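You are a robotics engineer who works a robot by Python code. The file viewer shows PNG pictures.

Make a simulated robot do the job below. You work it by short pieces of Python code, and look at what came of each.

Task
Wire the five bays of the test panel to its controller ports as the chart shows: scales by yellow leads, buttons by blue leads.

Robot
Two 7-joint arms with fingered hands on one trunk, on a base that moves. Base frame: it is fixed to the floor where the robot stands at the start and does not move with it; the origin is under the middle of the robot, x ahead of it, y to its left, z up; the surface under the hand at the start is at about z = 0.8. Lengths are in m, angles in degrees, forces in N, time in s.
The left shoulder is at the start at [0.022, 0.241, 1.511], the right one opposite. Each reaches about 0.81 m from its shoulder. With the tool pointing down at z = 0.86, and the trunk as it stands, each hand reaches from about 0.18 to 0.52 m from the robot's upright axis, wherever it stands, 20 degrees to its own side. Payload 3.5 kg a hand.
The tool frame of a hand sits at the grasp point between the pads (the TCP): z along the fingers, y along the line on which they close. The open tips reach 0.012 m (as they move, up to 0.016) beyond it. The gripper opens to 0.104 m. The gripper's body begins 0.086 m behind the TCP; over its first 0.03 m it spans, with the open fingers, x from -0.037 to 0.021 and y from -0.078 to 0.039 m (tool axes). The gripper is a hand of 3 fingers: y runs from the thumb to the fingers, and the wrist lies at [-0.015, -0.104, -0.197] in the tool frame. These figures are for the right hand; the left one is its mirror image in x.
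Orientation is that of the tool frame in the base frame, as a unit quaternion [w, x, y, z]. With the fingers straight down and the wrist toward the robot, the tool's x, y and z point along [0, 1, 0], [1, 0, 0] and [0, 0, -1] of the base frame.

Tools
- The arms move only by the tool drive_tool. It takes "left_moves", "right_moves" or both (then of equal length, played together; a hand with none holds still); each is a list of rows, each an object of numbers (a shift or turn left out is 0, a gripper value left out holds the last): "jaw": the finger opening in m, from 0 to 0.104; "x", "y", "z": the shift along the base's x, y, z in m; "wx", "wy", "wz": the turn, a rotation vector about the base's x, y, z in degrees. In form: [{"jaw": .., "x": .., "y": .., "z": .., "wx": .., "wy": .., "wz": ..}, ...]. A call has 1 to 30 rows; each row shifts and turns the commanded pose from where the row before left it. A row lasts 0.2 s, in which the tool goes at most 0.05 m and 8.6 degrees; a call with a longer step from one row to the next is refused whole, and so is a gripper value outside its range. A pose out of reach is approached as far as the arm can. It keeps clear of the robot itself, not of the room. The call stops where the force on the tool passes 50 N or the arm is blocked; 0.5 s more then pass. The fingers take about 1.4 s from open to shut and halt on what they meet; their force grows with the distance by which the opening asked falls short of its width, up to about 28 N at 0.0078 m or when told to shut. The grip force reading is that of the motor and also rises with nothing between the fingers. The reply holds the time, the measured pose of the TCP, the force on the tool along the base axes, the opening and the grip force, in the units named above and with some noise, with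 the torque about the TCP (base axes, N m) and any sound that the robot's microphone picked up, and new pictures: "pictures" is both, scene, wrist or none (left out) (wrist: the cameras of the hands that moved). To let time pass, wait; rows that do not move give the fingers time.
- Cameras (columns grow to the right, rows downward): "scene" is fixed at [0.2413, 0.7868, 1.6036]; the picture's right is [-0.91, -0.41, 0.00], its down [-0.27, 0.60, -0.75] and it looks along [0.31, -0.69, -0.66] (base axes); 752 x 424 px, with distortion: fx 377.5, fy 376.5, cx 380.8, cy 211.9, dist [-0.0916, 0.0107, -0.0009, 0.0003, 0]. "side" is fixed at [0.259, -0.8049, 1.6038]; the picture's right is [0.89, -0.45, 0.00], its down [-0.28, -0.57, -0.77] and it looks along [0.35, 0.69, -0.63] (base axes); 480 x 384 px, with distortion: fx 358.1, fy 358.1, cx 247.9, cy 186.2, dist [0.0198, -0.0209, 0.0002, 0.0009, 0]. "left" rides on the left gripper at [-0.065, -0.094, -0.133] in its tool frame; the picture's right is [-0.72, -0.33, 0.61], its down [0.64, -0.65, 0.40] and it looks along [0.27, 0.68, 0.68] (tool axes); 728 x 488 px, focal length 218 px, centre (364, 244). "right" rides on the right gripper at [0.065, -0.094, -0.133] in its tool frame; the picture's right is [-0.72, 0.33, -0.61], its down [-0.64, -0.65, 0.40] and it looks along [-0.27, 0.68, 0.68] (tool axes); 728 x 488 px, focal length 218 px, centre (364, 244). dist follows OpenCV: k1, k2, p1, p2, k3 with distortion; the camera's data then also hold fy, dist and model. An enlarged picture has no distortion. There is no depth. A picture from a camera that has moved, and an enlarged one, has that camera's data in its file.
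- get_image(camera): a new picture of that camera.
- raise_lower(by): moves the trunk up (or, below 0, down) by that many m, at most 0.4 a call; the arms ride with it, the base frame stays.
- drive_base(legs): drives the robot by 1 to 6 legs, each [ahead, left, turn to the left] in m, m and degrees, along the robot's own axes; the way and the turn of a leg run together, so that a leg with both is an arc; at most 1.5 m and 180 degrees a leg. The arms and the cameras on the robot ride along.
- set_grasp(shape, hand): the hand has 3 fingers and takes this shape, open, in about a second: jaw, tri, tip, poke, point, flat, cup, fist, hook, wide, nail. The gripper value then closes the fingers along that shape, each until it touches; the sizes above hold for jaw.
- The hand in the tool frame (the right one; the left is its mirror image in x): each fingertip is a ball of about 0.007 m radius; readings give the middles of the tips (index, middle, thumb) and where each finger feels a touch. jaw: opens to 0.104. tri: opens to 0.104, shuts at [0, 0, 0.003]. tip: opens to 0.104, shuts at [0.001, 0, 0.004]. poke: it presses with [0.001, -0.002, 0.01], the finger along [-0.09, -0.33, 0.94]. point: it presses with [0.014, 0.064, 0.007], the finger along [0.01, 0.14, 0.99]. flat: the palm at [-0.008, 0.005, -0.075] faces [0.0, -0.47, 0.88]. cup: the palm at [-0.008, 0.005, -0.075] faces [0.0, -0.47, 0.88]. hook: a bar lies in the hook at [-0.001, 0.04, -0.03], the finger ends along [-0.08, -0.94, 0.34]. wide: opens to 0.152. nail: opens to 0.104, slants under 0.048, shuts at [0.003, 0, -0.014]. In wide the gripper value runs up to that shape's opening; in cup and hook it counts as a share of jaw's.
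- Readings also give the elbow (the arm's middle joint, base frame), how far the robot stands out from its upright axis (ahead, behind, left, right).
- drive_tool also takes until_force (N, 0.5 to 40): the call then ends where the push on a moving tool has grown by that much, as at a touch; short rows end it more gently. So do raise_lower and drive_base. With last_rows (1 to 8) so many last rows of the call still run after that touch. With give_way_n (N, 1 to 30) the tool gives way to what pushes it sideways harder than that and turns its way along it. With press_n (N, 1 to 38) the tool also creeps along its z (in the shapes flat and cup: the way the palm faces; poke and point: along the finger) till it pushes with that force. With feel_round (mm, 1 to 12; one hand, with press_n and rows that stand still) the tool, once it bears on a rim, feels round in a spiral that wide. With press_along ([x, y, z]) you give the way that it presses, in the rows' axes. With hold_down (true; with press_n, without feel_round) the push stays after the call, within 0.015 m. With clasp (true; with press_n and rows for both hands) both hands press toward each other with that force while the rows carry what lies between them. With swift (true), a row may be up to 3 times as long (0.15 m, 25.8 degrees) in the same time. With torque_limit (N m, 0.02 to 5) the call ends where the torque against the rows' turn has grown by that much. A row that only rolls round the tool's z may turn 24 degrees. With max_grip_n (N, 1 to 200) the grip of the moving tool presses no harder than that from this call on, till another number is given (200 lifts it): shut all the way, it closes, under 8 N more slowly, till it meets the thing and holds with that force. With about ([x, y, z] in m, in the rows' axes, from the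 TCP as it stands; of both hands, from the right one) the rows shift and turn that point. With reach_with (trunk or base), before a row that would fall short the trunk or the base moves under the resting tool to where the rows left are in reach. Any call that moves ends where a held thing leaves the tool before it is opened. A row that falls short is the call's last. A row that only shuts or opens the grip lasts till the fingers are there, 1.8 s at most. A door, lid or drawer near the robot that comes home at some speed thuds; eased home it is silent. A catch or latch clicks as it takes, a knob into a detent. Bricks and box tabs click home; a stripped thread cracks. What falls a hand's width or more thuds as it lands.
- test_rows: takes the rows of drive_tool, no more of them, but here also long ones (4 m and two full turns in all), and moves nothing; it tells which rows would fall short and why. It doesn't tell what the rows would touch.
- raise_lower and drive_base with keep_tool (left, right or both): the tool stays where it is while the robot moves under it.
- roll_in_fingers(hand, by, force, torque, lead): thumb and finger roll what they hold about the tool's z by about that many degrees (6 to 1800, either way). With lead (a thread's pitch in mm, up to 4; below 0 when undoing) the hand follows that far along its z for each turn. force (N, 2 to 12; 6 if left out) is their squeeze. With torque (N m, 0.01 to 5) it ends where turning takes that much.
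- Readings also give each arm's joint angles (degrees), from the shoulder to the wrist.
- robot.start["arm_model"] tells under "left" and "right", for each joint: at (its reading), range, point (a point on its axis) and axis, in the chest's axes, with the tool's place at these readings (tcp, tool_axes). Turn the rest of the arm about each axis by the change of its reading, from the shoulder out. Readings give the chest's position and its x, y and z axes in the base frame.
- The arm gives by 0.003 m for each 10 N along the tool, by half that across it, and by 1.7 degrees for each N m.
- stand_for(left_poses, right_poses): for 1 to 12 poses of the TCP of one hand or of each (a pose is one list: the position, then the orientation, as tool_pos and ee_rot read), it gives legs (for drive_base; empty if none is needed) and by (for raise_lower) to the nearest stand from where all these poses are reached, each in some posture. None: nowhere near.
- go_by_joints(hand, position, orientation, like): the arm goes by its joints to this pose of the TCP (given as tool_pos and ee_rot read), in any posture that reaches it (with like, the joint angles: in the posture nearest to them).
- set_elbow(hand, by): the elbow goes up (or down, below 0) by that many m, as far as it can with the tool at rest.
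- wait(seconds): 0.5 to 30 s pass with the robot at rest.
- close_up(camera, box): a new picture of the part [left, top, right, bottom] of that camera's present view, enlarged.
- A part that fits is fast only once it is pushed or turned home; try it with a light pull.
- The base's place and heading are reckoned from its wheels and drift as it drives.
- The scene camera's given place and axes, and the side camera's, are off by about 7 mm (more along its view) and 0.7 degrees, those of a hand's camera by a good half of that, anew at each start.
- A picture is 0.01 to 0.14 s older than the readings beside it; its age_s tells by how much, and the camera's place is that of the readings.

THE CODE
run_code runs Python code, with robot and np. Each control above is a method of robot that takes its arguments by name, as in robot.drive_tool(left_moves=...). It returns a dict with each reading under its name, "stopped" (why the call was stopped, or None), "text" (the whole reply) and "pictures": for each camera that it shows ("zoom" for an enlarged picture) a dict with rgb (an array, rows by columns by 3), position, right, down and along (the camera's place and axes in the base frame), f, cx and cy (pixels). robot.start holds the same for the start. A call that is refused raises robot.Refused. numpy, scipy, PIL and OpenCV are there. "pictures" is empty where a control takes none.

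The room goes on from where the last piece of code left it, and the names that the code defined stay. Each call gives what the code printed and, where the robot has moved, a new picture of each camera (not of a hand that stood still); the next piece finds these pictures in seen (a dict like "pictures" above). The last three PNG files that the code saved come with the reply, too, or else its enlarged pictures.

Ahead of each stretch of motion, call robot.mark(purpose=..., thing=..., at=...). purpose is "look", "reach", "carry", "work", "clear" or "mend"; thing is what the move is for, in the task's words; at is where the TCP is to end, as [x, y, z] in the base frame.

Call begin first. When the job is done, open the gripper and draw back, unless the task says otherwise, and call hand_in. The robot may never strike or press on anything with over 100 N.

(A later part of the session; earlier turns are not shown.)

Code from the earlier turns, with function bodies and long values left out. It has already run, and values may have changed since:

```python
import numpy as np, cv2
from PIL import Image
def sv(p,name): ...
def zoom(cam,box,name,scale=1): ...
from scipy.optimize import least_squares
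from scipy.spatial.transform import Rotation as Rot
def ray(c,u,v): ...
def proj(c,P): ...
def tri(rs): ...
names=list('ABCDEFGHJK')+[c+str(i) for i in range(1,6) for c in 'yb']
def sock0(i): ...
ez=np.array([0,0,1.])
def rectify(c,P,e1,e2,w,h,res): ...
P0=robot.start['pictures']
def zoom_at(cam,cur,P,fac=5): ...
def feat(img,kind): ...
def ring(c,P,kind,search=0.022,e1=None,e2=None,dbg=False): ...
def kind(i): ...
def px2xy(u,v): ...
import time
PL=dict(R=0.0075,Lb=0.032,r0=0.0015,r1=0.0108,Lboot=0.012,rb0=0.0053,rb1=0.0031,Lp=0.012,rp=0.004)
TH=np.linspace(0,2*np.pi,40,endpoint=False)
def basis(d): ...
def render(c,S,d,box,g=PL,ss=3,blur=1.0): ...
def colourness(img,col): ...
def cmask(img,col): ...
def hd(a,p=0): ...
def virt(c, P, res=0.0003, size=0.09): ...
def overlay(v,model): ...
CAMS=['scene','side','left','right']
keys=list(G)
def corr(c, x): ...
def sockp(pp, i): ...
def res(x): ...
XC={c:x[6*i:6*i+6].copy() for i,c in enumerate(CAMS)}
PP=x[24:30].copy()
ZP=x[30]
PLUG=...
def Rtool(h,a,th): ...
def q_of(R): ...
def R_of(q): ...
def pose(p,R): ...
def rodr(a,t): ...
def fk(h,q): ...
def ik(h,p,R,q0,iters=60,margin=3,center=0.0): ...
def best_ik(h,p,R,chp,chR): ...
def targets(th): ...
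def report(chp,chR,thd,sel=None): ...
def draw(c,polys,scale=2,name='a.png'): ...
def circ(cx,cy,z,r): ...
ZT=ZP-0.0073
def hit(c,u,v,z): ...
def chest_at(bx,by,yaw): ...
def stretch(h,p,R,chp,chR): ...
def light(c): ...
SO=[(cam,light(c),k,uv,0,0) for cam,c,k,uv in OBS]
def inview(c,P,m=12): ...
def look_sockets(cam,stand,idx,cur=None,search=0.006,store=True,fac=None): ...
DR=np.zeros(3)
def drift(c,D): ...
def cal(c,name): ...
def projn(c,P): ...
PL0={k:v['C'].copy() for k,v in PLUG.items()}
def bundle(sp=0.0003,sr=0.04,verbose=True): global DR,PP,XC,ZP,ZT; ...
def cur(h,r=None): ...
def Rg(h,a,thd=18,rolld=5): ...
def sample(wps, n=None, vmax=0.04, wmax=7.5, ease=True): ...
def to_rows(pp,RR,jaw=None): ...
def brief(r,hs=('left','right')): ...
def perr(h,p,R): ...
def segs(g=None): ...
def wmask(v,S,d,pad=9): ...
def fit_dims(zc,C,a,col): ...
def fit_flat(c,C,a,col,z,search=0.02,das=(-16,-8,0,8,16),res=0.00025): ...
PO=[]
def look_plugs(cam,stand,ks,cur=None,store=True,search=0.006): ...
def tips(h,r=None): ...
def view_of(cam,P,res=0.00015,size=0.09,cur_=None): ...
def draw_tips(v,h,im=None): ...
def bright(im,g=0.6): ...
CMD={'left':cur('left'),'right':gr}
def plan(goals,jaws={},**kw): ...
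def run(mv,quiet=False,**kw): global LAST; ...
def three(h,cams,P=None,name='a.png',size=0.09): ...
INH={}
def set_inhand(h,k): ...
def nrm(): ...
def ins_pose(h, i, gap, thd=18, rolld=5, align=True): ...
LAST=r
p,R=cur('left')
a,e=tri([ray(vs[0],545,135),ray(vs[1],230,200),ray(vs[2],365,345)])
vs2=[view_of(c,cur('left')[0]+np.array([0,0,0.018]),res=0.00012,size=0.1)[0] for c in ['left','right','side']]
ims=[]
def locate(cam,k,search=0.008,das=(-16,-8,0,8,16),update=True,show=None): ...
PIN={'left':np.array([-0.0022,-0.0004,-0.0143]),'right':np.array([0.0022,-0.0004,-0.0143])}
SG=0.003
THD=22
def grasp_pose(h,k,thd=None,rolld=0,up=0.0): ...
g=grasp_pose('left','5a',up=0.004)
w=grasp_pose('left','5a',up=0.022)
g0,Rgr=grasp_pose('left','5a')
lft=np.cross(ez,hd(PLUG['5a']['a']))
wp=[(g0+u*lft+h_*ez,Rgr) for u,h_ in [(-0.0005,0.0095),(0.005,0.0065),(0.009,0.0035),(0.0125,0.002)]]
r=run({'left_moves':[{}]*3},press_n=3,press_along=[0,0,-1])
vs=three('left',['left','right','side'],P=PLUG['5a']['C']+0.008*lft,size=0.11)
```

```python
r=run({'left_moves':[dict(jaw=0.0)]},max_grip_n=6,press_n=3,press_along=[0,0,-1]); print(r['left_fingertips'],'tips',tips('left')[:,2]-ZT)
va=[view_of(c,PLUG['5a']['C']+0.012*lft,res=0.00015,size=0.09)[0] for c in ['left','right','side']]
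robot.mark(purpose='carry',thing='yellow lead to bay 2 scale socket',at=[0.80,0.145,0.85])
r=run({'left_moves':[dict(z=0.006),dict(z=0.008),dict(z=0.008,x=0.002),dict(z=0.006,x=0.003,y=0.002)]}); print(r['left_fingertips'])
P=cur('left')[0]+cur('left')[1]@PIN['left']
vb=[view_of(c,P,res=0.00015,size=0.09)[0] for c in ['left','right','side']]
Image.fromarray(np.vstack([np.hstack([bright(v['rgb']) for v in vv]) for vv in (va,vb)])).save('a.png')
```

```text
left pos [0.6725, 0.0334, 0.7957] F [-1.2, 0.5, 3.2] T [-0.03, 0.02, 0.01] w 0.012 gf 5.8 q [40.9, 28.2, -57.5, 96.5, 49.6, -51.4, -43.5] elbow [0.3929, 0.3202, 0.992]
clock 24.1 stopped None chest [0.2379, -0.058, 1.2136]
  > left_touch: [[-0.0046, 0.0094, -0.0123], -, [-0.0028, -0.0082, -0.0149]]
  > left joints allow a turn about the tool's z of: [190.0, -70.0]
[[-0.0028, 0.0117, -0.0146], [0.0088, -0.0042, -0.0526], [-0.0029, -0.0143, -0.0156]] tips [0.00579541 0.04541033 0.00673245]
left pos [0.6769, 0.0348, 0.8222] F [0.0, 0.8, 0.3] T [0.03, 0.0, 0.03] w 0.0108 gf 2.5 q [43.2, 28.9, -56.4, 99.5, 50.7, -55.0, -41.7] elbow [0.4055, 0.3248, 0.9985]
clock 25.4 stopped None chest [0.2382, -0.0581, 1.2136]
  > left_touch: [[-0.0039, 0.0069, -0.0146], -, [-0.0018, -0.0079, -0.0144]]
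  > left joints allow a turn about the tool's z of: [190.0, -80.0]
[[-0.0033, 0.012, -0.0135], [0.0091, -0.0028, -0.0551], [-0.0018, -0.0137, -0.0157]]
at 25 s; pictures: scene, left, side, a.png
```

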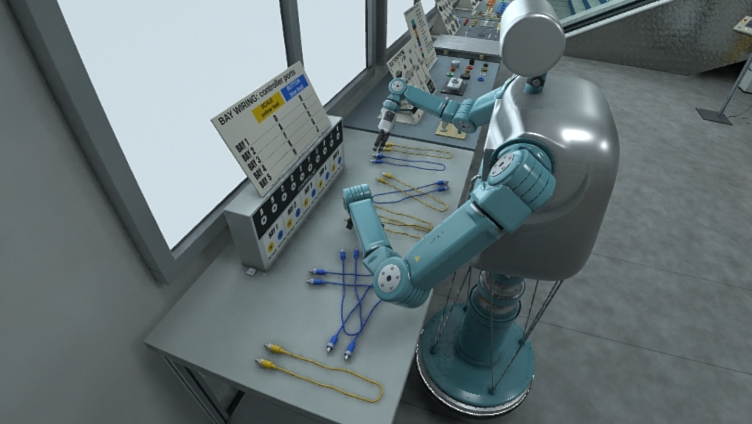

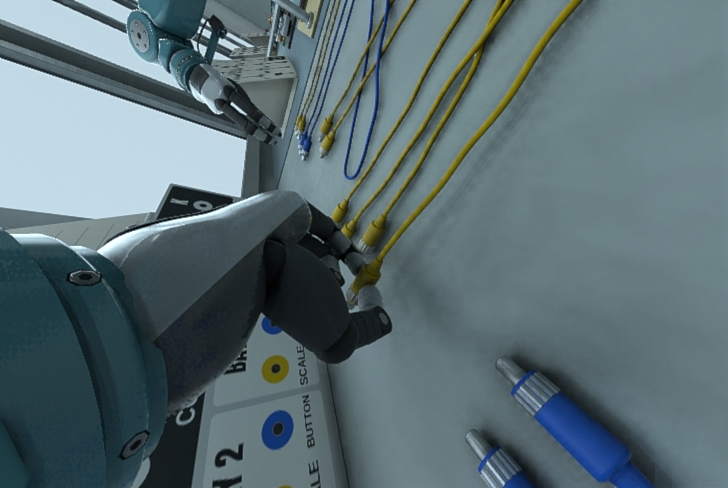

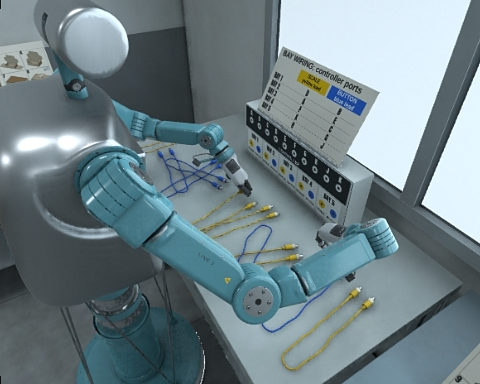

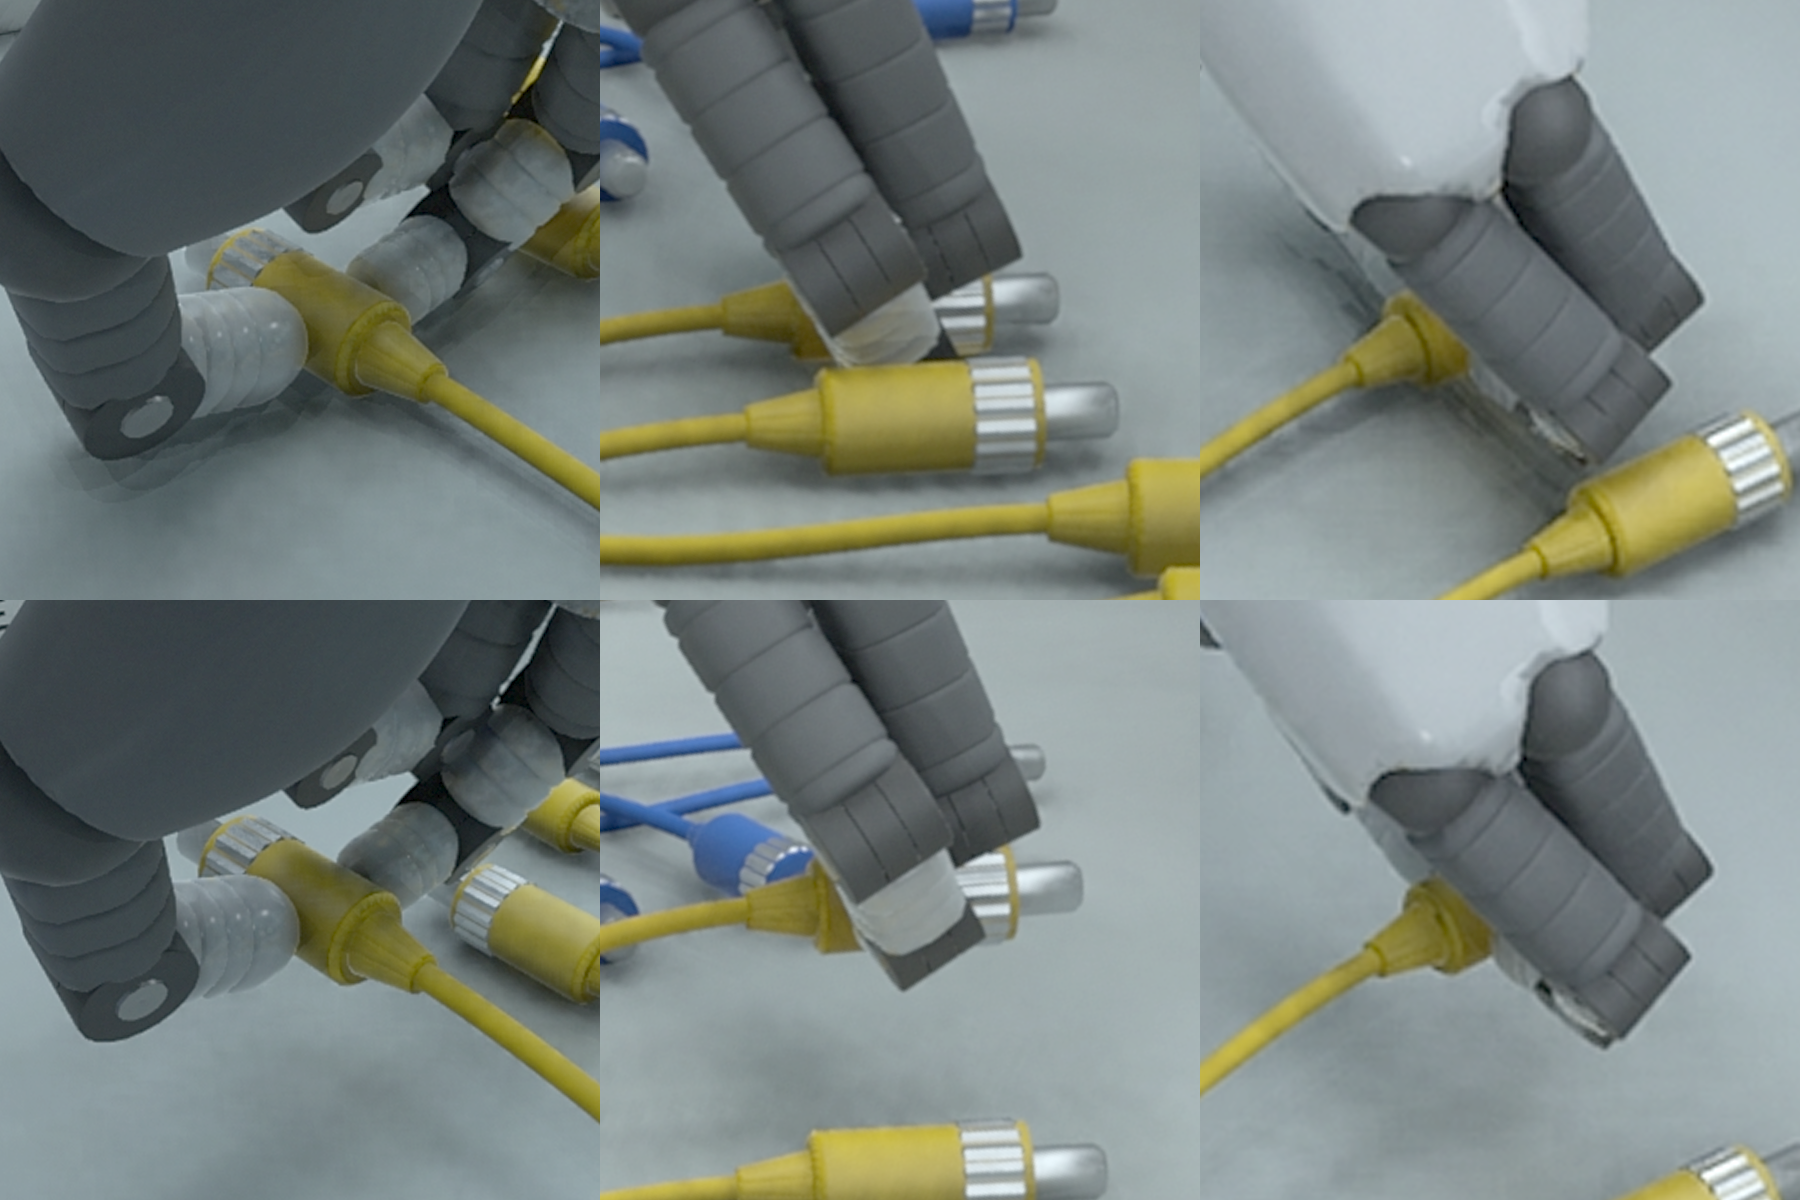

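```python
def occl(v,h,own,r=None):
    p,R=cur(h,r); m=np.zeros(v['rgb'].shape[:2],np.uint8); sx=-1 if h=='left' else 1; t=np.array((r or LAST)[h+'_fingertips']); ti,tt=t[0].copy(),t[2].copy()
    def L(x,y,z): return np.array([sx*x,y,z])
    kn=tt+L(-0.002,-0.022,-0.005); dip=ti+L(0,0.016,-0.007); pip=ti+L(0,0.031,-0.025)
    caps=[(tt,kn,0.0088),(kn,L(0,-0.042,-0.06),0.012),(L(-0.004,-0.036,-0.052),L(-0.004,-0.025,-0.085),0.0215)] if own else [(ti,dip,0.009),(dip,pip,0.012),(pip,L(0.004,0.025,-0.075),0.012),(L(-0.013,0.036,-0.038),L(-0.016,0.022,-0.075),0.0125),(L(-0.013,0.036,-0.038),L(-0.01,0.01,-0.035),0.010)]
    for a,b,rad in caps:
        for s in np.linspace(0,1,15):
            P=p+R@(a+(b-a)*s); u=proj(v,P)[0]; cv2.circle(m,(int(u[0]),int(u[1])),int(rad*v['f']/np.linalg.norm(P-v['position'])),1,-1)
    return m>0
def tool_d(h,pitch,yaw):
    sx=1 if h=='left' else -1
    return np.array([sx*np.cos(pitch)*np.cos(yaw),np.sin(yaw),np.sin(pitch)*np.cos(yaw)])
def fit_hand(h,col,cams,x0=None,show='a.png',views=None,quiet=False):
    # x: s of the pinch on the plug (mm), y and cross offsets (mm), pitch, yaw (deg)
    p,R=cur(h); t=np.array(LAST[h+'_fingertips']); c0=(t[0]+t[2])/2; c0=np.array([PIN[h][0],c0[1]+0.0004,PIN[h][2]])
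    V=views or [view_of(c,p+R@c0,res=0.00018,size=0.085)[0] for c in cams]; n=V[0]['rgb'].shape[0]
    M=[cv2.GaussianBlur(cmask(v['rgb'],col),(0,0),1.6) for v in V]; O=[occl(v,h,c==h) for v,c in zip(V,cams)]
    def geo(x):
        d=tool_d(h,np.radians(x[3]),np.radians(x[4])); up=np.cross(d,[0,1,0]); up*=-np.sign(up[2])/np.linalg.norm(up)
        return c0+d*x[0]*0.001+np.array([0,x[1]*0.001,0])+up*x[2]*0.001,d
    def mdl(x,i,blur=2.0):
        S,d=geo(x); sh=0 if i==0 else (V[i]['right']*x[3+2*i]+V[i]['down']*x[4+2*i])*0.001
        return render(V[i],p+R@S+sh,R@d,(0,0,n,n),ss=2,blur=blur)
    npar=5+2*(len(V)-1); xp=np.r_[18,0,0,THD,0,np.zeros(npar-5)]; sg=np.r_[10,0.35,3,15,5,np.ones(npar-5)*0.8]
    x=xp.copy()
    if x0 is not None: x[:5]=x0
    st_=np.r_[0.15,0.15,0.15,0.5,0.5,np.ones(npar-5)*0.15]
    for it in range(16):
        bl=6 if it<5 else 2.0; Js=[];rs=[]; errs=[]
        for i in range(len(V)):
            S,d=geo(x); sh=0 if i==0 else (V[i]['right']*x[3+2*i]+V[i]['down']*x[4+2*i])*0.001
            W=wmask(V[i],p+R@S+sh,R@d)&~O[i]; Mi=cv2.GaussianBlur(M[i],(0,0),5.6) if it<5 else M[i]
            r=(mdl(x,i,bl)-Mi)[W]; J=np.zeros((len(r),npar))
            for j in list(range(5))+([] if i==0 else [3+2*i,4+2*i]):
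                e=np.zeros(npar); e[j]=st_[j]; J[:,j]=(mdl(x+e,i,bl)-mdl(x-e,i,bl))[W]/(2*st_[j])
            w=1/np.sqrt(1+(r/0.35)**2)/(1.2 if i==0 else 2.0); Js.append(J*w[:,None]); rs.append(r*w); errs.append(round(float(np.sqrt(np.mean(r**2))),3) if len(r) else None)
        J=np.vstack(Js+[np.diag(1/sg)]); r=np.concatenate(rs+[(x-xp)/sg]); dx=-np.linalg.lstsq(J,r,rcond=None)[0]; x+=dx
        if it>6 and abs(dx).max()<0.03: break
    S,d=geo(x); sd=np.sqrt(np.diag(np.linalg.inv(J.T@J)))
    if not quiet: print('in hand',h,cams,np.round(x,2),'sd',np.round(sd[:5],2),'err',errs,'tip',np.round((S+PL['Lp']*d)*1000,1))
    ims=[]
    for i,v in enumerate(V):
        im=overlay(dict(rgb=bright(v['rgb'])),mdl(x,i,0.8)); cs,_=cv2.findContours(O[i].astype(np.uint8),cv2.RETR_LIST,cv2.CHAIN_APPROX_NONE); cv2.drawContours(im,cs,-1,(0,255,0),1)
        sh=0 if i==0 else (V[i]['right']*x[3+2*i]+V[i]['down']*x[4+2*i])*0.001
        a,b=basis(R@d); ci=np.outer(np.cos(TH),a)+np.outer(np.sin(TH),b)
        pts=np.vstack([proj(v,p+R@(S+s_*d)+sh+0.004*ci) for s_ in (0,PL['Lp'])]); cv2.polylines(im,[cv2.convexHull(np.round(pts-0.5).astype(np.int32))],True,(255,0,255),1)
        ims.append(im)
    if show: Image.fromarray(np.hstack(ims)).save(show)
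    return dict(S=S,d=d,x=x[:5].copy(),col=col,V=V,ims=ims,errs=errs,sh=x[5:])
t0=time.time(); I2=fit_hand('left','y',['left','right']); I1=fit_hand('left','y',['left'],views=I2['V'][:1],show=None); print(time.time()-t0)
```

```text
in hand left ['left', 'right'] [16.27  0.75 -0.63 20.12 -3.54  0.37 -1.22] sd [0.19 0.23 0.19 0.52 0.6 ] err [0.148, 0.089] tip [24.1 -1.4 -4. ]
in hand left ['left'] [16.55  0.67 -0.58 16.56 -7.3 ] sd [0.22 0.27 0.25 1.23 1.37] err [0.15] tip [24.8 -3.4 -5.7]
7.275261163711548
at 25 s; pictures: a.png
```

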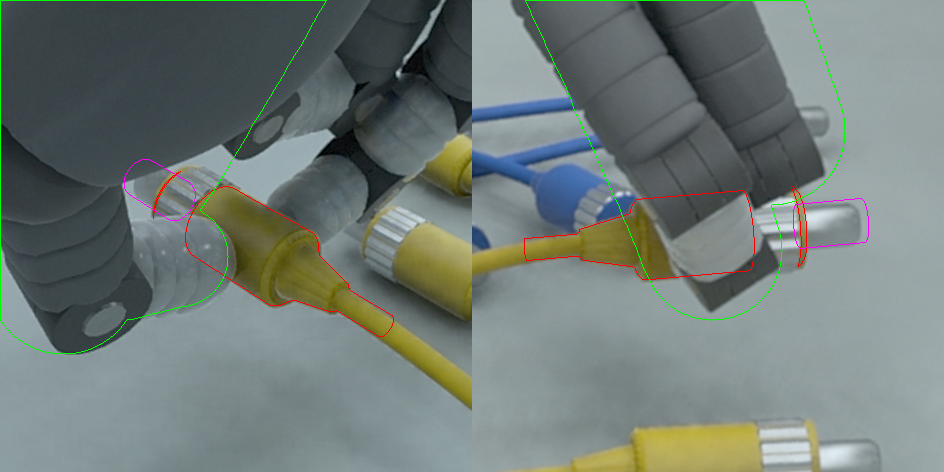

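```python
import inspect
def bundle(sp=0.0004,sr=0.06,verbose=True,zp0=0.8084):
    global XC,PP,ZP,DR,ZT
    views=sorted({(o[0],o[5]) for o in SO+PO if o[0] in('left','right')})
    grp={}
    for typ,L in (('s',SO),('p',PO)):
        for cam,c,k,uv,st,vid in L:
            g=grp.setdefault((cam,vid,st),dict(c=c,s=[],p=[]))
            g[typ].append((k,(uv[0]-c['cx'])/c['f'],(uv[1]-c['cy'])/c['f']))
    def res(x):
        X={c:x[6*i:6*i+6] for i,c in enumerate(CAMS)}; pp=x[24:30]; zp=x[30]; D=x[31:34]; pl=x[34:74].reshape(-1,2); V=x[74:].reshape(-1,6); r=[];r2=[]
        S=np.array([sockp(pp,i) for i in range(20)])
        for (cam,vid,st),g in grp.items():
            xx=X[cam]+(V[views.index((cam,vid))] if cam in('left','right') else 0)
            c=corr(g['c'],xx); c.pop('dist',None); c.update(f=1,cx=0,cy=0); c.pop('fy',None)
            if st==0: c=drift(c,D)
            if g['s']:
                P=S[[o[0] for o in g['s']]]; r.append(((proj(c,P)-np.array([o[1:] for o in g['s']]))*((P-c['position'])@c['along'])[:,None]).ravel()/0.0001)
            if g['p']:
                P=np.array([np.r_[pl[keys.index(o[0])],zp] for o in g['p']]); r2.append(((proj(c,P)-np.array([o[1:] for o in g['p']]))*((P-c['position'])@c['along'])[:,None]).ravel()/0.0002)
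        pr=[np.array([(zp-zp0)/0.0002])]
        for c in CAMS:
            s=1 if c in('scene','side') else 0.55
            pr+=[X[c][:3]/(np.array([0.004,0.004,0.006])*s),X[c][3:]/(np.radians(0.45)*s)]
        pr+=[D/np.array([0.01,0.01,0.02]),(V/np.array([sp]*3+[np.radians(sr)]*3)).ravel()]
        res.n=(sum(map(len,r)),sum(map(len,r2)))
        return np.concatenate(r+r2+pr)
    x0=np.r_[np.concatenate([XC[c] for c in CAMS]),PP,ZP,DR,np.concatenate([PL0[k][:2] for k in keys]),np.zeros(6*len(views))]
    s=least_squares(res,x0,x_scale=0.001,max_nfev=15); x=s.x; sd=np.sqrt(np.diag(np.linalg.inv(s.jac.T@s.jac)))
    XC={c:x[6*i:6*i+6].copy() for i,c in enumerate(CAMS)}; PP=x[24:30].copy(); ZP=x[30]; DR=x[31:34].copy(); ZT=ZP-0.0073
    for i,k in enumerate(keys): PL0[k]=np.r_[x[34+2*i:36+2*i],ZP]
    for k in keys: PLUG[k]['C'][2]=ZP
    if verbose:
        for i,c in enumerate(CAMS): print(c,np.round(x[6*i:6*i+3]*1000,1),np.round(np.degrees(x[6*i+3:6*i+6]),2),'sd',np.round(sd[6*i:6*i+3]*1000,1),np.round(np.degrees(sd[6*i+3:6*i+6]),2))
        print('panel',np.round(x[24:31],5),round(np.degrees(x[27]),2),'sd',np.round(sd[24:31]*1000,2)); print('drift',np.round(DR*1000,1))
        n1,n2=res.n; print('rms',np.sqrt(np.mean(s.fun[:n1]**2))*0.1,np.sqrt(np.mean(s.fun[n1:n1+n2]**2))*0.2)
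        for v,V in zip(views,x[74:].reshape(-1,6)): print(v,np.round(V[:3]*1000,2),np.round(np.degrees(V[3:]),3))
o=look_sockets('left',1,range(20)); print({names[k]:np.round(v*1000,1).tolist() for k,v in o.items()})
print(look_plugs('left',1,['3a','3b','7a','7b','8a','8b']))
bundle()
PL['Lp']=0.011
def occl(v,h,own,r=None):
    p,R=cur(h,r); m=np.zeros(v['rgb'].shape[:2],np.uint8); sx=-1 if h=='left' else 1; t=np.array((r or LAST)[h+'_fingertips']); ti,tt=t[0].copy(),t[2].copy()
    def L(x,y,z): return np.array([sx*x,y,z])
    kn=tt+L(-0.002,-0.022,-0.005); dip=ti+L(0,0.016,-0.007); pip=ti+L(0,0.031,-0.025)
    caps=[(tt+L(0,0.0003,0.0005),kn,0.0084),(kn,L(0,-0.042,-0.06),0.010),(L(0,-0.036,-0.056),L(0,-0.025,-0.085),0.0150)] if own else [(ti,dip,0.0075),(dip,pip,0.0095),(pip,L(0.004,0.025,-0.075),0.0105),(L(-0.011,0.036,-0.040),L(-0.016,0.022,-0.075),0.0115)]
    for a,b,rad in caps:
        for s in np.linspace(0,1,15):
            P=p+R@(a+(b-a)*s); u=proj(v,P)[0]; cv2.circle(m,(int(u[0]),int(u[1])),int(rad*v['f']/np.linalg.norm(P-v['position'])),1,-1)
    return m>0
I2=fit_hand('left','y',['left','right']); I1=fit_hand('left','y',['left'],views=I2['V'][:1],show=None)
Image.fromarray(np.hstack([(np.clip(colourness(v['rgb'],'y'),0,1)*255).astype(np.uint8) for v in I2['V']])).save('b.png')
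```

```text
{'b2': [-0.0, 0.6, -1.0], 'y3': [-0.0, 0.2, -1.0]}
{'3b': ([-1.9, 0.2, 0.0], np.float64(0.1), 0.23), '7a': ([-2.2, 3.4, 0.0], np.float64(-0.8), 0.18), '7b': ([-2.4, 5.4, 0.0], np.float64(0.0), 0.25)}
scene [-6.7 -1.1 -4.1] [ 0.59  0.82 -0.24] sd [1.2 0.4 1.1] [0.01 0.06 0.05]
side [-0.8 -0.5  0.5] [ 0.53  0.21 -0.26] sd [1.2 0.5 1.1] [0.02 0.06 0.05]
left [-3.1 -2.4  1.8] [-0.53 -0.08  0.21] sd [0.4 0.3 0.4] [0.06 0.04 0.05]
right [-0.8 -0.   0.8] [ 0.35  0.03 -0.  ] sd [0.4 0.4 0.5] [0.06 0.05 0.06]
panel [0.83052 0.01866 0.9607  0.08407 0.05197 0.09997 0.80842] 4.82 sd [0.33 0.39 0.25 1.4  0.05 0.09 0.2 ]
drift [ 3.6 -0.6 -0. ]
rms 0.045346413862599605 0.0970124130827843
('left', 0) [0.36 0.14 0.35] [-0.02   0.016  0.027]
('left', 1) [ 0.55  0.49 -0.2 ] [0.001 0.115 0.004]
('left', 3) [-0.84 -0.41  0.33] [ 0.048 -0.066 -0.044]
('left', 5) [ 0.3  -0.32 -0.65] [-0.065 -0.025  0.009]
('left', 7) [-0.48  0.03  0.2 ] [ 0.006 -0.044  0.016]
('right', 0) [ 0.53  0.23 -0.2 ] [-0.001  0.098 -0.014]
('right', 2) [-0.5  -0.68  0.58] [ 0.052 -0.077 -0.032]
('right', 4) [-0.12  0.42 -0.02] [-0.024 -0.035  0.019]
('right', 6) [ 0.06  0.03 -0.34] [-0.007  0.016  0.028]
in hand left ['left', 'right'] [16.69  0.54 -1.37 19.89 -3.81  0.07 -0.87] sd [0.2  0.2  0.18 0.41 0.45] err [0.146, 0.095] tip [23.3 -1.8 -3.6]
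in hand left ['left'] [16.92  0.68 -1.55 18.44 -5.39] sd [0.23 0.22 0.21 0.87 0.87] err [0.145] tip [23.7 -2.4 -4. ]
at 25 s; pictures: a.png, b.png
```

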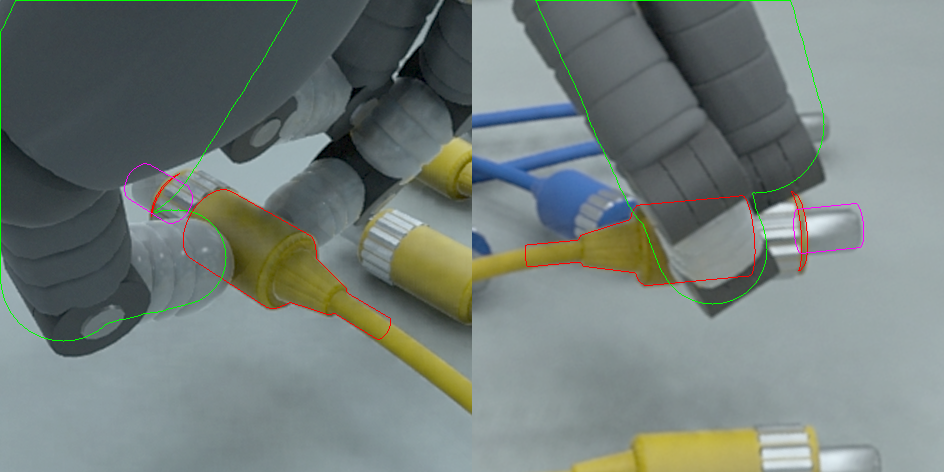

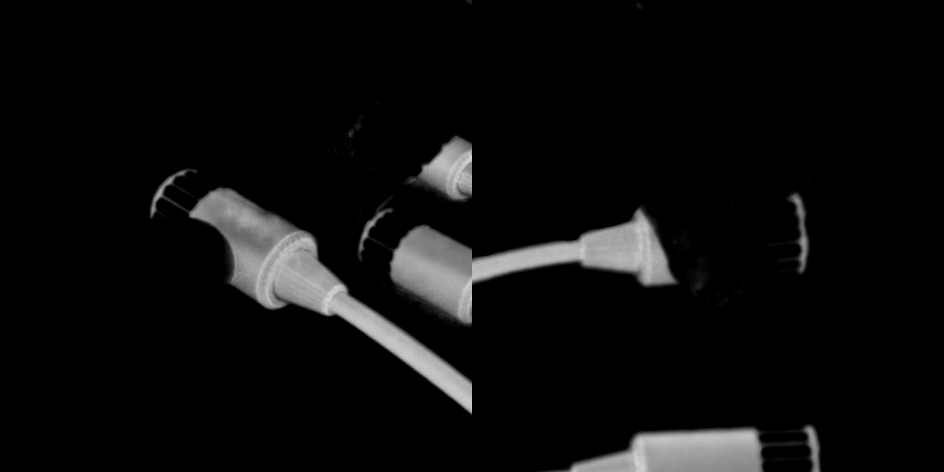

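```python
def occl(v,h,own,r=None):
    p,R=cur(h,r); m=np.zeros(v['rgb'].shape[:2],np.uint8); sx=-1 if h=='left' else 1; t=np.array((r or LAST)[h+'_fingertips']); ti,tt=t[0].copy(),t[2].copy()
    def L(x,y,z): return np.array([sx*x,y,z])
    kn=tt+L(-0.002,-0.022,-0.005); dip=ti+L(0,0.016,-0.007); pip=ti+L(0,0.031,-0.025)
    caps=[(tt+L(0.0003,0.0006,0.0012),kn,0.0088)] if own else [(ti,dip,0.0082),(dip,pip,0.0105),(pip,L(0.004,0.025,-0.075),0.011),(L(-0.011,0.036,-0.040),L(-0.016,0.022,-0.075),0.0115)]
    for a,b,rad in caps:
        for s in np.linspace(0,1,15):
            P=p+R@(a+(b-a)*s); u=proj(v,P)[0]; cv2.circle(m,(int(u[0]),int(u[1])),int(rad*v['f']/np.linalg.norm(P-v['position'])),1,-1)
    return m>0
I1=fit_hand('left','y',['left'],views=I2['V'][:1],show=None); I2=fit_hand('left','y',['left','right'],views=I2['V'],show=None)
INH['left']=I2
def ins_pose(h,i,gap,thd=None,rolld=0,align=True,off=np.zeros(3)):
    n=nrm(); R=Rg(h,PP[3],thd or THD,rolld); I=INH[h]
    if align:
        d=R@I['d']; ax=np.cross(d,n); s_=np.linalg.norm(ax)
        if s_>1e-6: R=Rot.from_rotvec(ax/s_*np.arcsin(s_)).as_matrix()@R
    tip=I['S']+PL['Lp']*I['d']
    return sockp(PP,i)+off-gap*n-R@tip,R
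g=ins_pose('left',12,0.010); w2=(g[0]-0.035*nrm()+np.array([0,-0.02,0.0]),g[1])
robot.mark(purpose='carry',thing='yellow lead to bay 2 scale socket',at=g[0].tolist())
mv=plan({'left':[w2,g]},vmax=0.022); print(len(mv['left_moves']))
r=run(mv,max_grip_n=10); print(perr('left',*g)); print(r['left_fingertips'])
I2=fit_hand('left','y',['left','right'],x0=I2['x']); I1=fit_hand('left','y',['left'],views=I2['V'][:1],show=None)
vs=three('left',['left','right','side'],P=sockp(PP,12)+np.array([-0.03,0,0.04]),size=0.25,name='b.png')
```

```text
in hand left ['left'] [16.87  0.68 -1.54 18.63 -5.11] sd [0.22 0.23 0.2  0.62 0.6 ] err [0.106] tip [23.6 -2.2 -4. ]
in hand left ['left', 'right'] [16.71  0.52 -1.36 19.57 -4.15  0.03 -0.95] sd [0.18 0.18 0.17 0.38 0.45] err [0.109, 0.097] tip [23.4 -1.9 -3.8]
9
left pos [0.7904, 0.1447, 0.8466] F [0.5, -0.1, -0.4] T [0.01, 0.0, -0.03] w 0.01 gf 4.4 q [59.6, 25.1, -49.7, 60.2, 83.4, -63.6, -85.6] elbow [0.4635, 0.3119, 1.0559]
clock 27.8 stopped None chest [0.2382, -0.0581, 1.2136]
  > left_touch: [[-0.004, 0.006, -0.0146], -, [-0.0027, -0.0077, -0.0153]]
  > left joints allow a turn about the tool's z of: [40.0, -150.0]
(array([ 1.5, -0.4, -2.7]), array([-0.07,  0.12,  0.23]))
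[[-0.0039, 0.0113, -0.0136], [0.0089, -0.0036, -0.0567], [-0.0018, -0.0137, -0.0157]]
in hand left ['left', 'right'] [14.26  0.97  0.47 19.78 -2.18  1.05  1.26] sd [0.19 0.18 0.19 0.39 0.47] err [0.238, 0.141] tip [21.7 -0.8 -6.2]
in hand left ['left'] [14.13  0.99  0.48 20.98 -0.87] sd [0.21 0.18 0.17 0.68 0.72] err [0.239] tip [21.4 -0.2 -5.7]
at 28 s; pictures: scene, left, side, a.png, b.png
```

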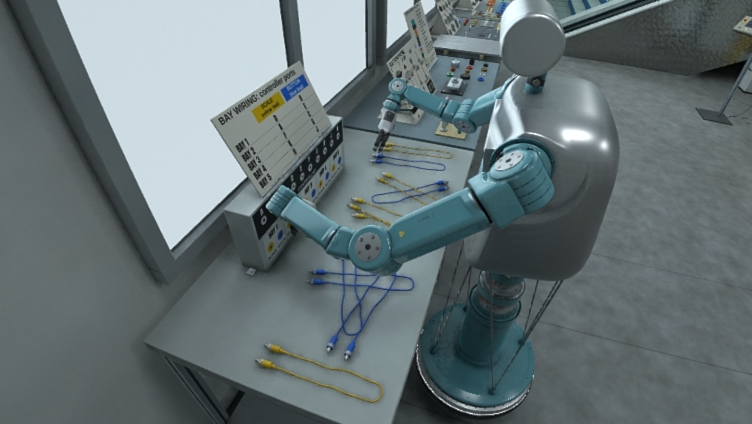

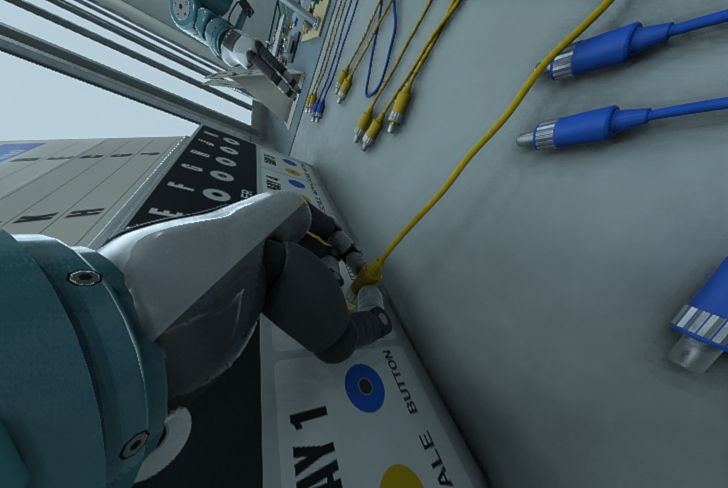

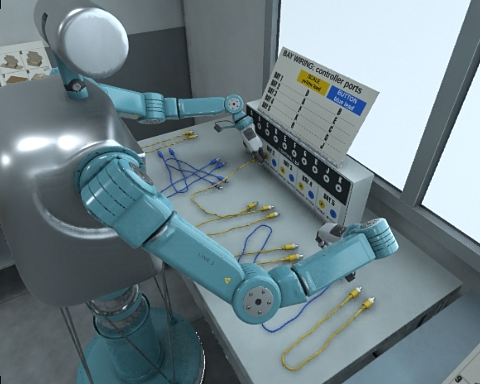

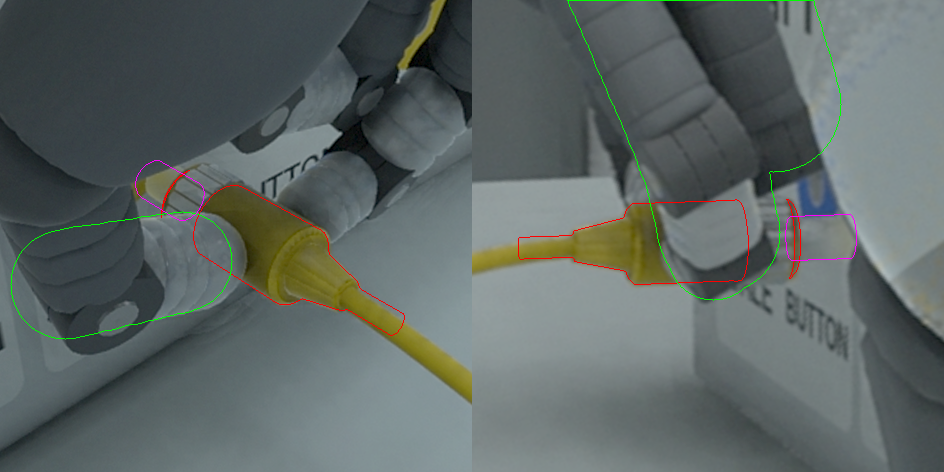

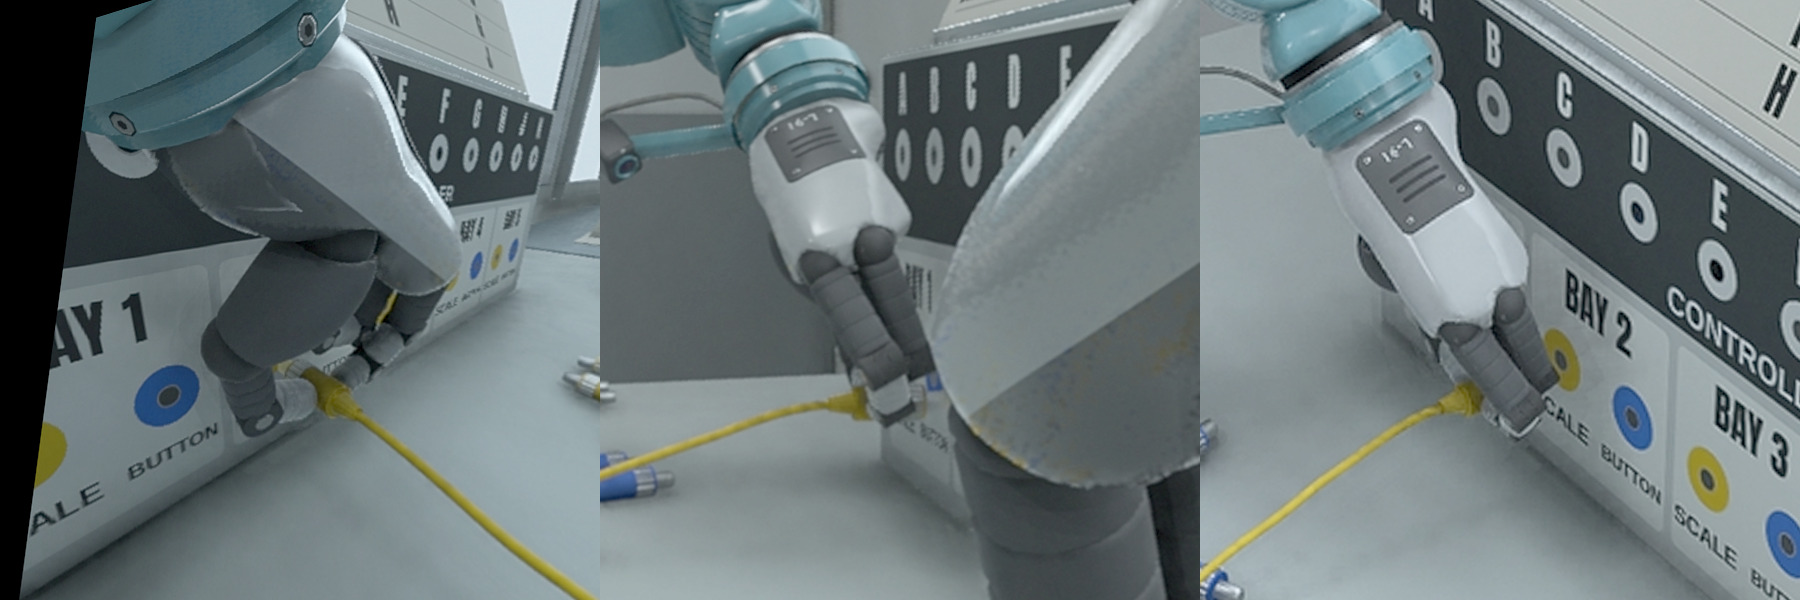

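```python
MOUNT={}
for h in ('left','right'):
    p,R=np.array(robot.start[h+'_tool_pos']),R_of(robot.start[h+'_ee_rot']); c=P0[h]
    B=np.stack([c['right'],c['down'],c['along']],1); U,_,Vt=np.linalg.svd(B); B=U@Vt
    MOUNT[h]=(R.T@(c['position']-p),R.T@B); print(h,np.round(MOUNT[h][0],4),np.round(MOUNT[h][1].T,4))
# average the two (mirror images) for the rounding of the quaternion
Mx=np.diag([-1,1,1.]); 
pm=(MOUNT['right'][0]+Mx@MOUNT['left'][0])/2; Bm=(MOUNT['right'][1]+Mx@MOUNT['left'][1]@np.diag([-1,1,1.]))/2; U,_,Vt=np.linalg.svd(Bm); Bm=U@Vt
MOUNT={'right':(pm,Bm),'left':(Mx@pm,Mx@Bm@np.diag([-1,1,1.]))}
POSE={}
def pose_from(c,h):
    B=np.stack([c['right'],c['down'],c['along']],1); U,_,Vt=np.linalg.svd(B); B=U@Vt
    R=B@MOUNT[h][1].T; return c['position']-R@MOUNT[h][0],R
def fresh(h):
    last=None
    for i in range(5):
        c=robot.get_image(camera=h)['pictures'][h]; pr=pose_from(c,h)
        if last is not None and np.linalg.norm(pr[0]-last[0])<0.00015: break
        last=pr
    POSE[h]=pr; return c
def cur(h,r=None):
    if r is None and h in POSE: return POSE[h]
    r=r or LAST; return np.array(r[h+'_tool_pos'],float),R_of(r[h+'_ee_rot'])
_run=run
def run(mv,quiet=False,settle=True,**kw):
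    POSE.clear(); r=_run(mv,quiet=quiet,**kw)
    if settle:
        for k in mv: fresh(k.split('_')[0])
    return r
fresh('left'); fresh('right'); print(perr('left',*g),np.round(cur('right')[0],4),LAST['right_tool_pos'])
I2=fit_hand('left','y',['left','right'],x0=I2['x']); I1=fit_hand('left','y',['left'],views=I2['V'][:1],show=None)
o=look_sockets('left',1,[10,11,14,15,16,17,5,6]); print({names[k]:np.round(v*1000,1).tolist() for k,v in o.items()})
```

```text
left [-0.0657 -0.0962 -0.1324] [[-0.7185 -0.325   0.615 ]
 [ 0.6412 -0.652   0.4045]
 [ 0.2695  0.685   0.6769]]
right [ 0.0655 -0.0944 -0.1305] [[-0.7195  0.3258 -0.6133]
 [-0.6412 -0.6508  0.4066]
 [-0.2667  0.6858  0.6772]]
(array([-1. , -3.4, -1. ]), array([-0.12,  0.06,  0.28])) [ 0.749  -0.3395  0.8721] [0.7504, -0.3405, 0.8721]
in hand left ['left', 'right'] [18.56 -0.1  -2.85 18.77 -2.68 -0.98 -0.83] sd [0.19 0.19 0.18 0.39 0.43] err [0.105, 0.135] tip [24.8 -2.3 -2.1]
in hand left ['left'] [18.71  0.08 -3.04 17.51 -3.84] sd [0.2  0.23 0.23 0.67 0.66] err [0.105] tip [25.2 -2.7 -2.5]
{'b1': [0.1, -0.9, 0.3], 'b4': [0.2, -2.4, 1.0], 'F': [0.1, -1.5, 1.1], 'G': [0.2, -1.9, 1.2]}
at 28 s; pictures: a.png
```

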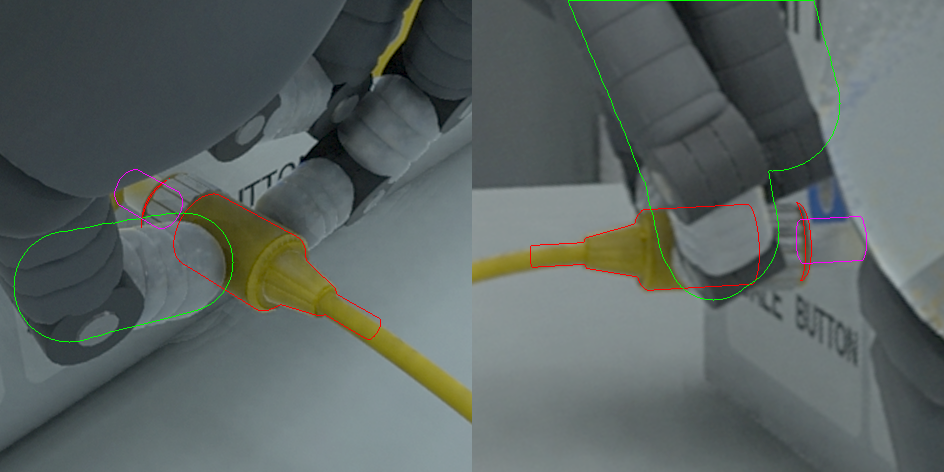

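```python
def implied(h,r,c):
    p,R=cur(h,r); B=np.stack([c['right'],c['down'],c['along']],1); U,_,Vt=np.linalg.svd(B); B=U@Vt
    return np.round(R.T@(c['position']-p)*1000,1),np.round(np.degrees(Rot.from_matrix((R.T@B)@MOUNT[h][1].T).as_rotvec()),2)
cl=robot.get_image(camera='left')['pictures']['left']; cr=robot.get_image(camera='right')['pictures']['right']
print('last',LAST['left_tool_pos'],implied('left',LAST,cl),implied('right',LAST,cr))
r=robot.wait(seconds=0.5); LAST=r; print(r['left_tool_pos'],r['left_ee_rot'],r['left_joint angles'],r['left_grip_width'],r['left_gripper_force'],r['left_fingertips'])
cl2=robot.get_image(camera='left')['pictures']['left']; cr2=robot.get_image(camera='right')['pictures']['right']
print('now',implied('left',r,cl2),implied('right',r,cr2)); print(cl['position'],cl2['position'],cr['position'],cr2['position'])
print('cmd',CMD['left'][0],g[0])
print('start',implied('left',robot.start,P0['left']),implied('right',robot.start,P0['right']))
```

```text
last [0.7904, 0.1447, 0.8466] (array([ -67.7,  -92.3, -133.8]), array([-0.03,  0.06, -0.06])) (array([  66.8,  -93.7, -131.9]), array([0.11, 0.01, 0.05]))
[0.7902, 0.1449, 0.8464] [-0.001, 0.986, 0.009, 0.169] [59.6, 25.1, -49.7, 60.3, 83.3, -63.6, -85.5] 0.01 4.3 [[-0.0039, 0.0113, -0.0136], [0.0089, -0.0036, -0.0567], [-0.0018, -0.0137, -0.0157]]
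now (array([ -67.6,  -92.5, -133.6]), array([-0.09,  0.09,  0.02])) (array([  66.5,  -94. , -131.8]), array([ 0.09,  0.02, -0.06]))
[0.6806 0.2356 0.95  ] [0.6803 0.2355 0.9498] [ 0.6715 -0.4637  0.9682] [ 0.6716 -0.4637  0.9681]
cmd [0.78889574 0.14509823 0.84934926] [0.78889574 0.14509823 0.84934926]
start (array([ -65.7,  -96.2, -132.4]), array([ 0.02,  0.07, -0.04])) (array([  65.5,  -94.4, -130.5]), array([-0.02,  0.07, -0.04]))
at 28 s; pictures: scene, side
```

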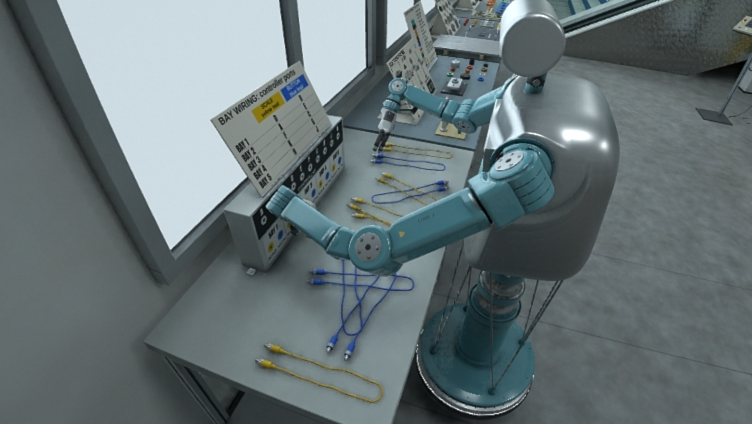

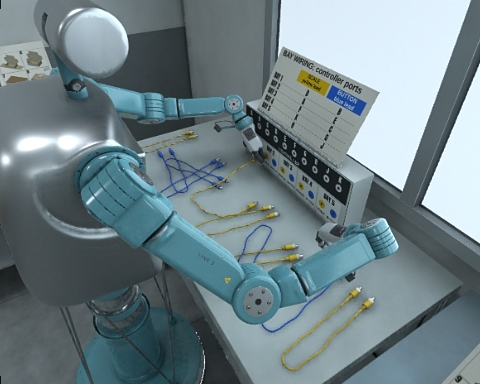

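```python
pm=np.array([0.065,-0.094,-0.133]); MOUNT={'right':(pm,MOUNT['right'][1]),'left':(Mx@pm,MOUNT['left'][1])}
POSE.clear(); fresh('left'); fresh('right')
def run(mv,quiet=False,**kw):
    global LAST
    POSE.clear(); r=robot.drive_tool(**mv,**kw); LAST=r
    for k,rows in mv.items():
        h=k.split('_')[0]; p,R=CMD[h]; p=p.copy()
        for w in rows:
            p=p+np.array([w.get('x',0),w.get('y',0),w.get('z',0)]); R=Rot.from_rotvec(np.radians([w.get('wx',0),w.get('wy',0),w.get('wz',0)])).as_matrix()@R
        fresh(h); r[h+'_miss']=perr(h,p,R); CMD[h]=cur(h)
        if not quiet: print(h,'at',np.round(cur(h)[0],4),'miss',*r[h+'_miss'],'F',r.get(h+'_mean force',r[h+'_force']),'w',r[h+'_grip_width'],'gf',r[h+'_gripper_force'],'touch',r.get(h+'_touch'),'elbow z',r[h+'_elbow'][2],'q',[int(a) for a in r[h+'_joint angles']])
    std=('clock','left','right','trunk','robot x','stands','chest')
    for l in r['text'].split('\n'):
        if not l.startswith(std): print('  >',l)
    return r
CMD={h:cur(h) for h in ('left','right')}
print(perr('left',*g))
I2=fit_hand('left','y',['left','right'],x0=I2['x']); I1=fit_hand('left','y',['left'],views=I2['V'][:1],show=None)
vv=[view_of(h,cur(h)[0],res=0.00015,size=0.09)[0] for h in ('left','right')]
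Image.fromarray(np.hstack([draw_tips(v,h,bright(v['rgb'])) for v,h in zip(vv,('left','right'))])).save('b.png')
```

```text
(array([-1.2, -2. , -2.9]), array([-0.05,  0.03,  0.32]))
in hand left ['left', 'right'] [17.97  0.48 -0.59 19.34 -2.57  0.07  0.16] sd [0.2  0.16 0.18 0.38 0.44] err [0.126, 0.127] tip [24.9 -1.6 -4.2]
in hand left ['left'] [17.97  0.53 -0.6  19.29 -2.44] sd [0.2  0.2  0.19 0.64 0.63] err [0.125] tip [24.9 -1.5 -4.2]
at 28 s; pictures: a.png, b.png
```

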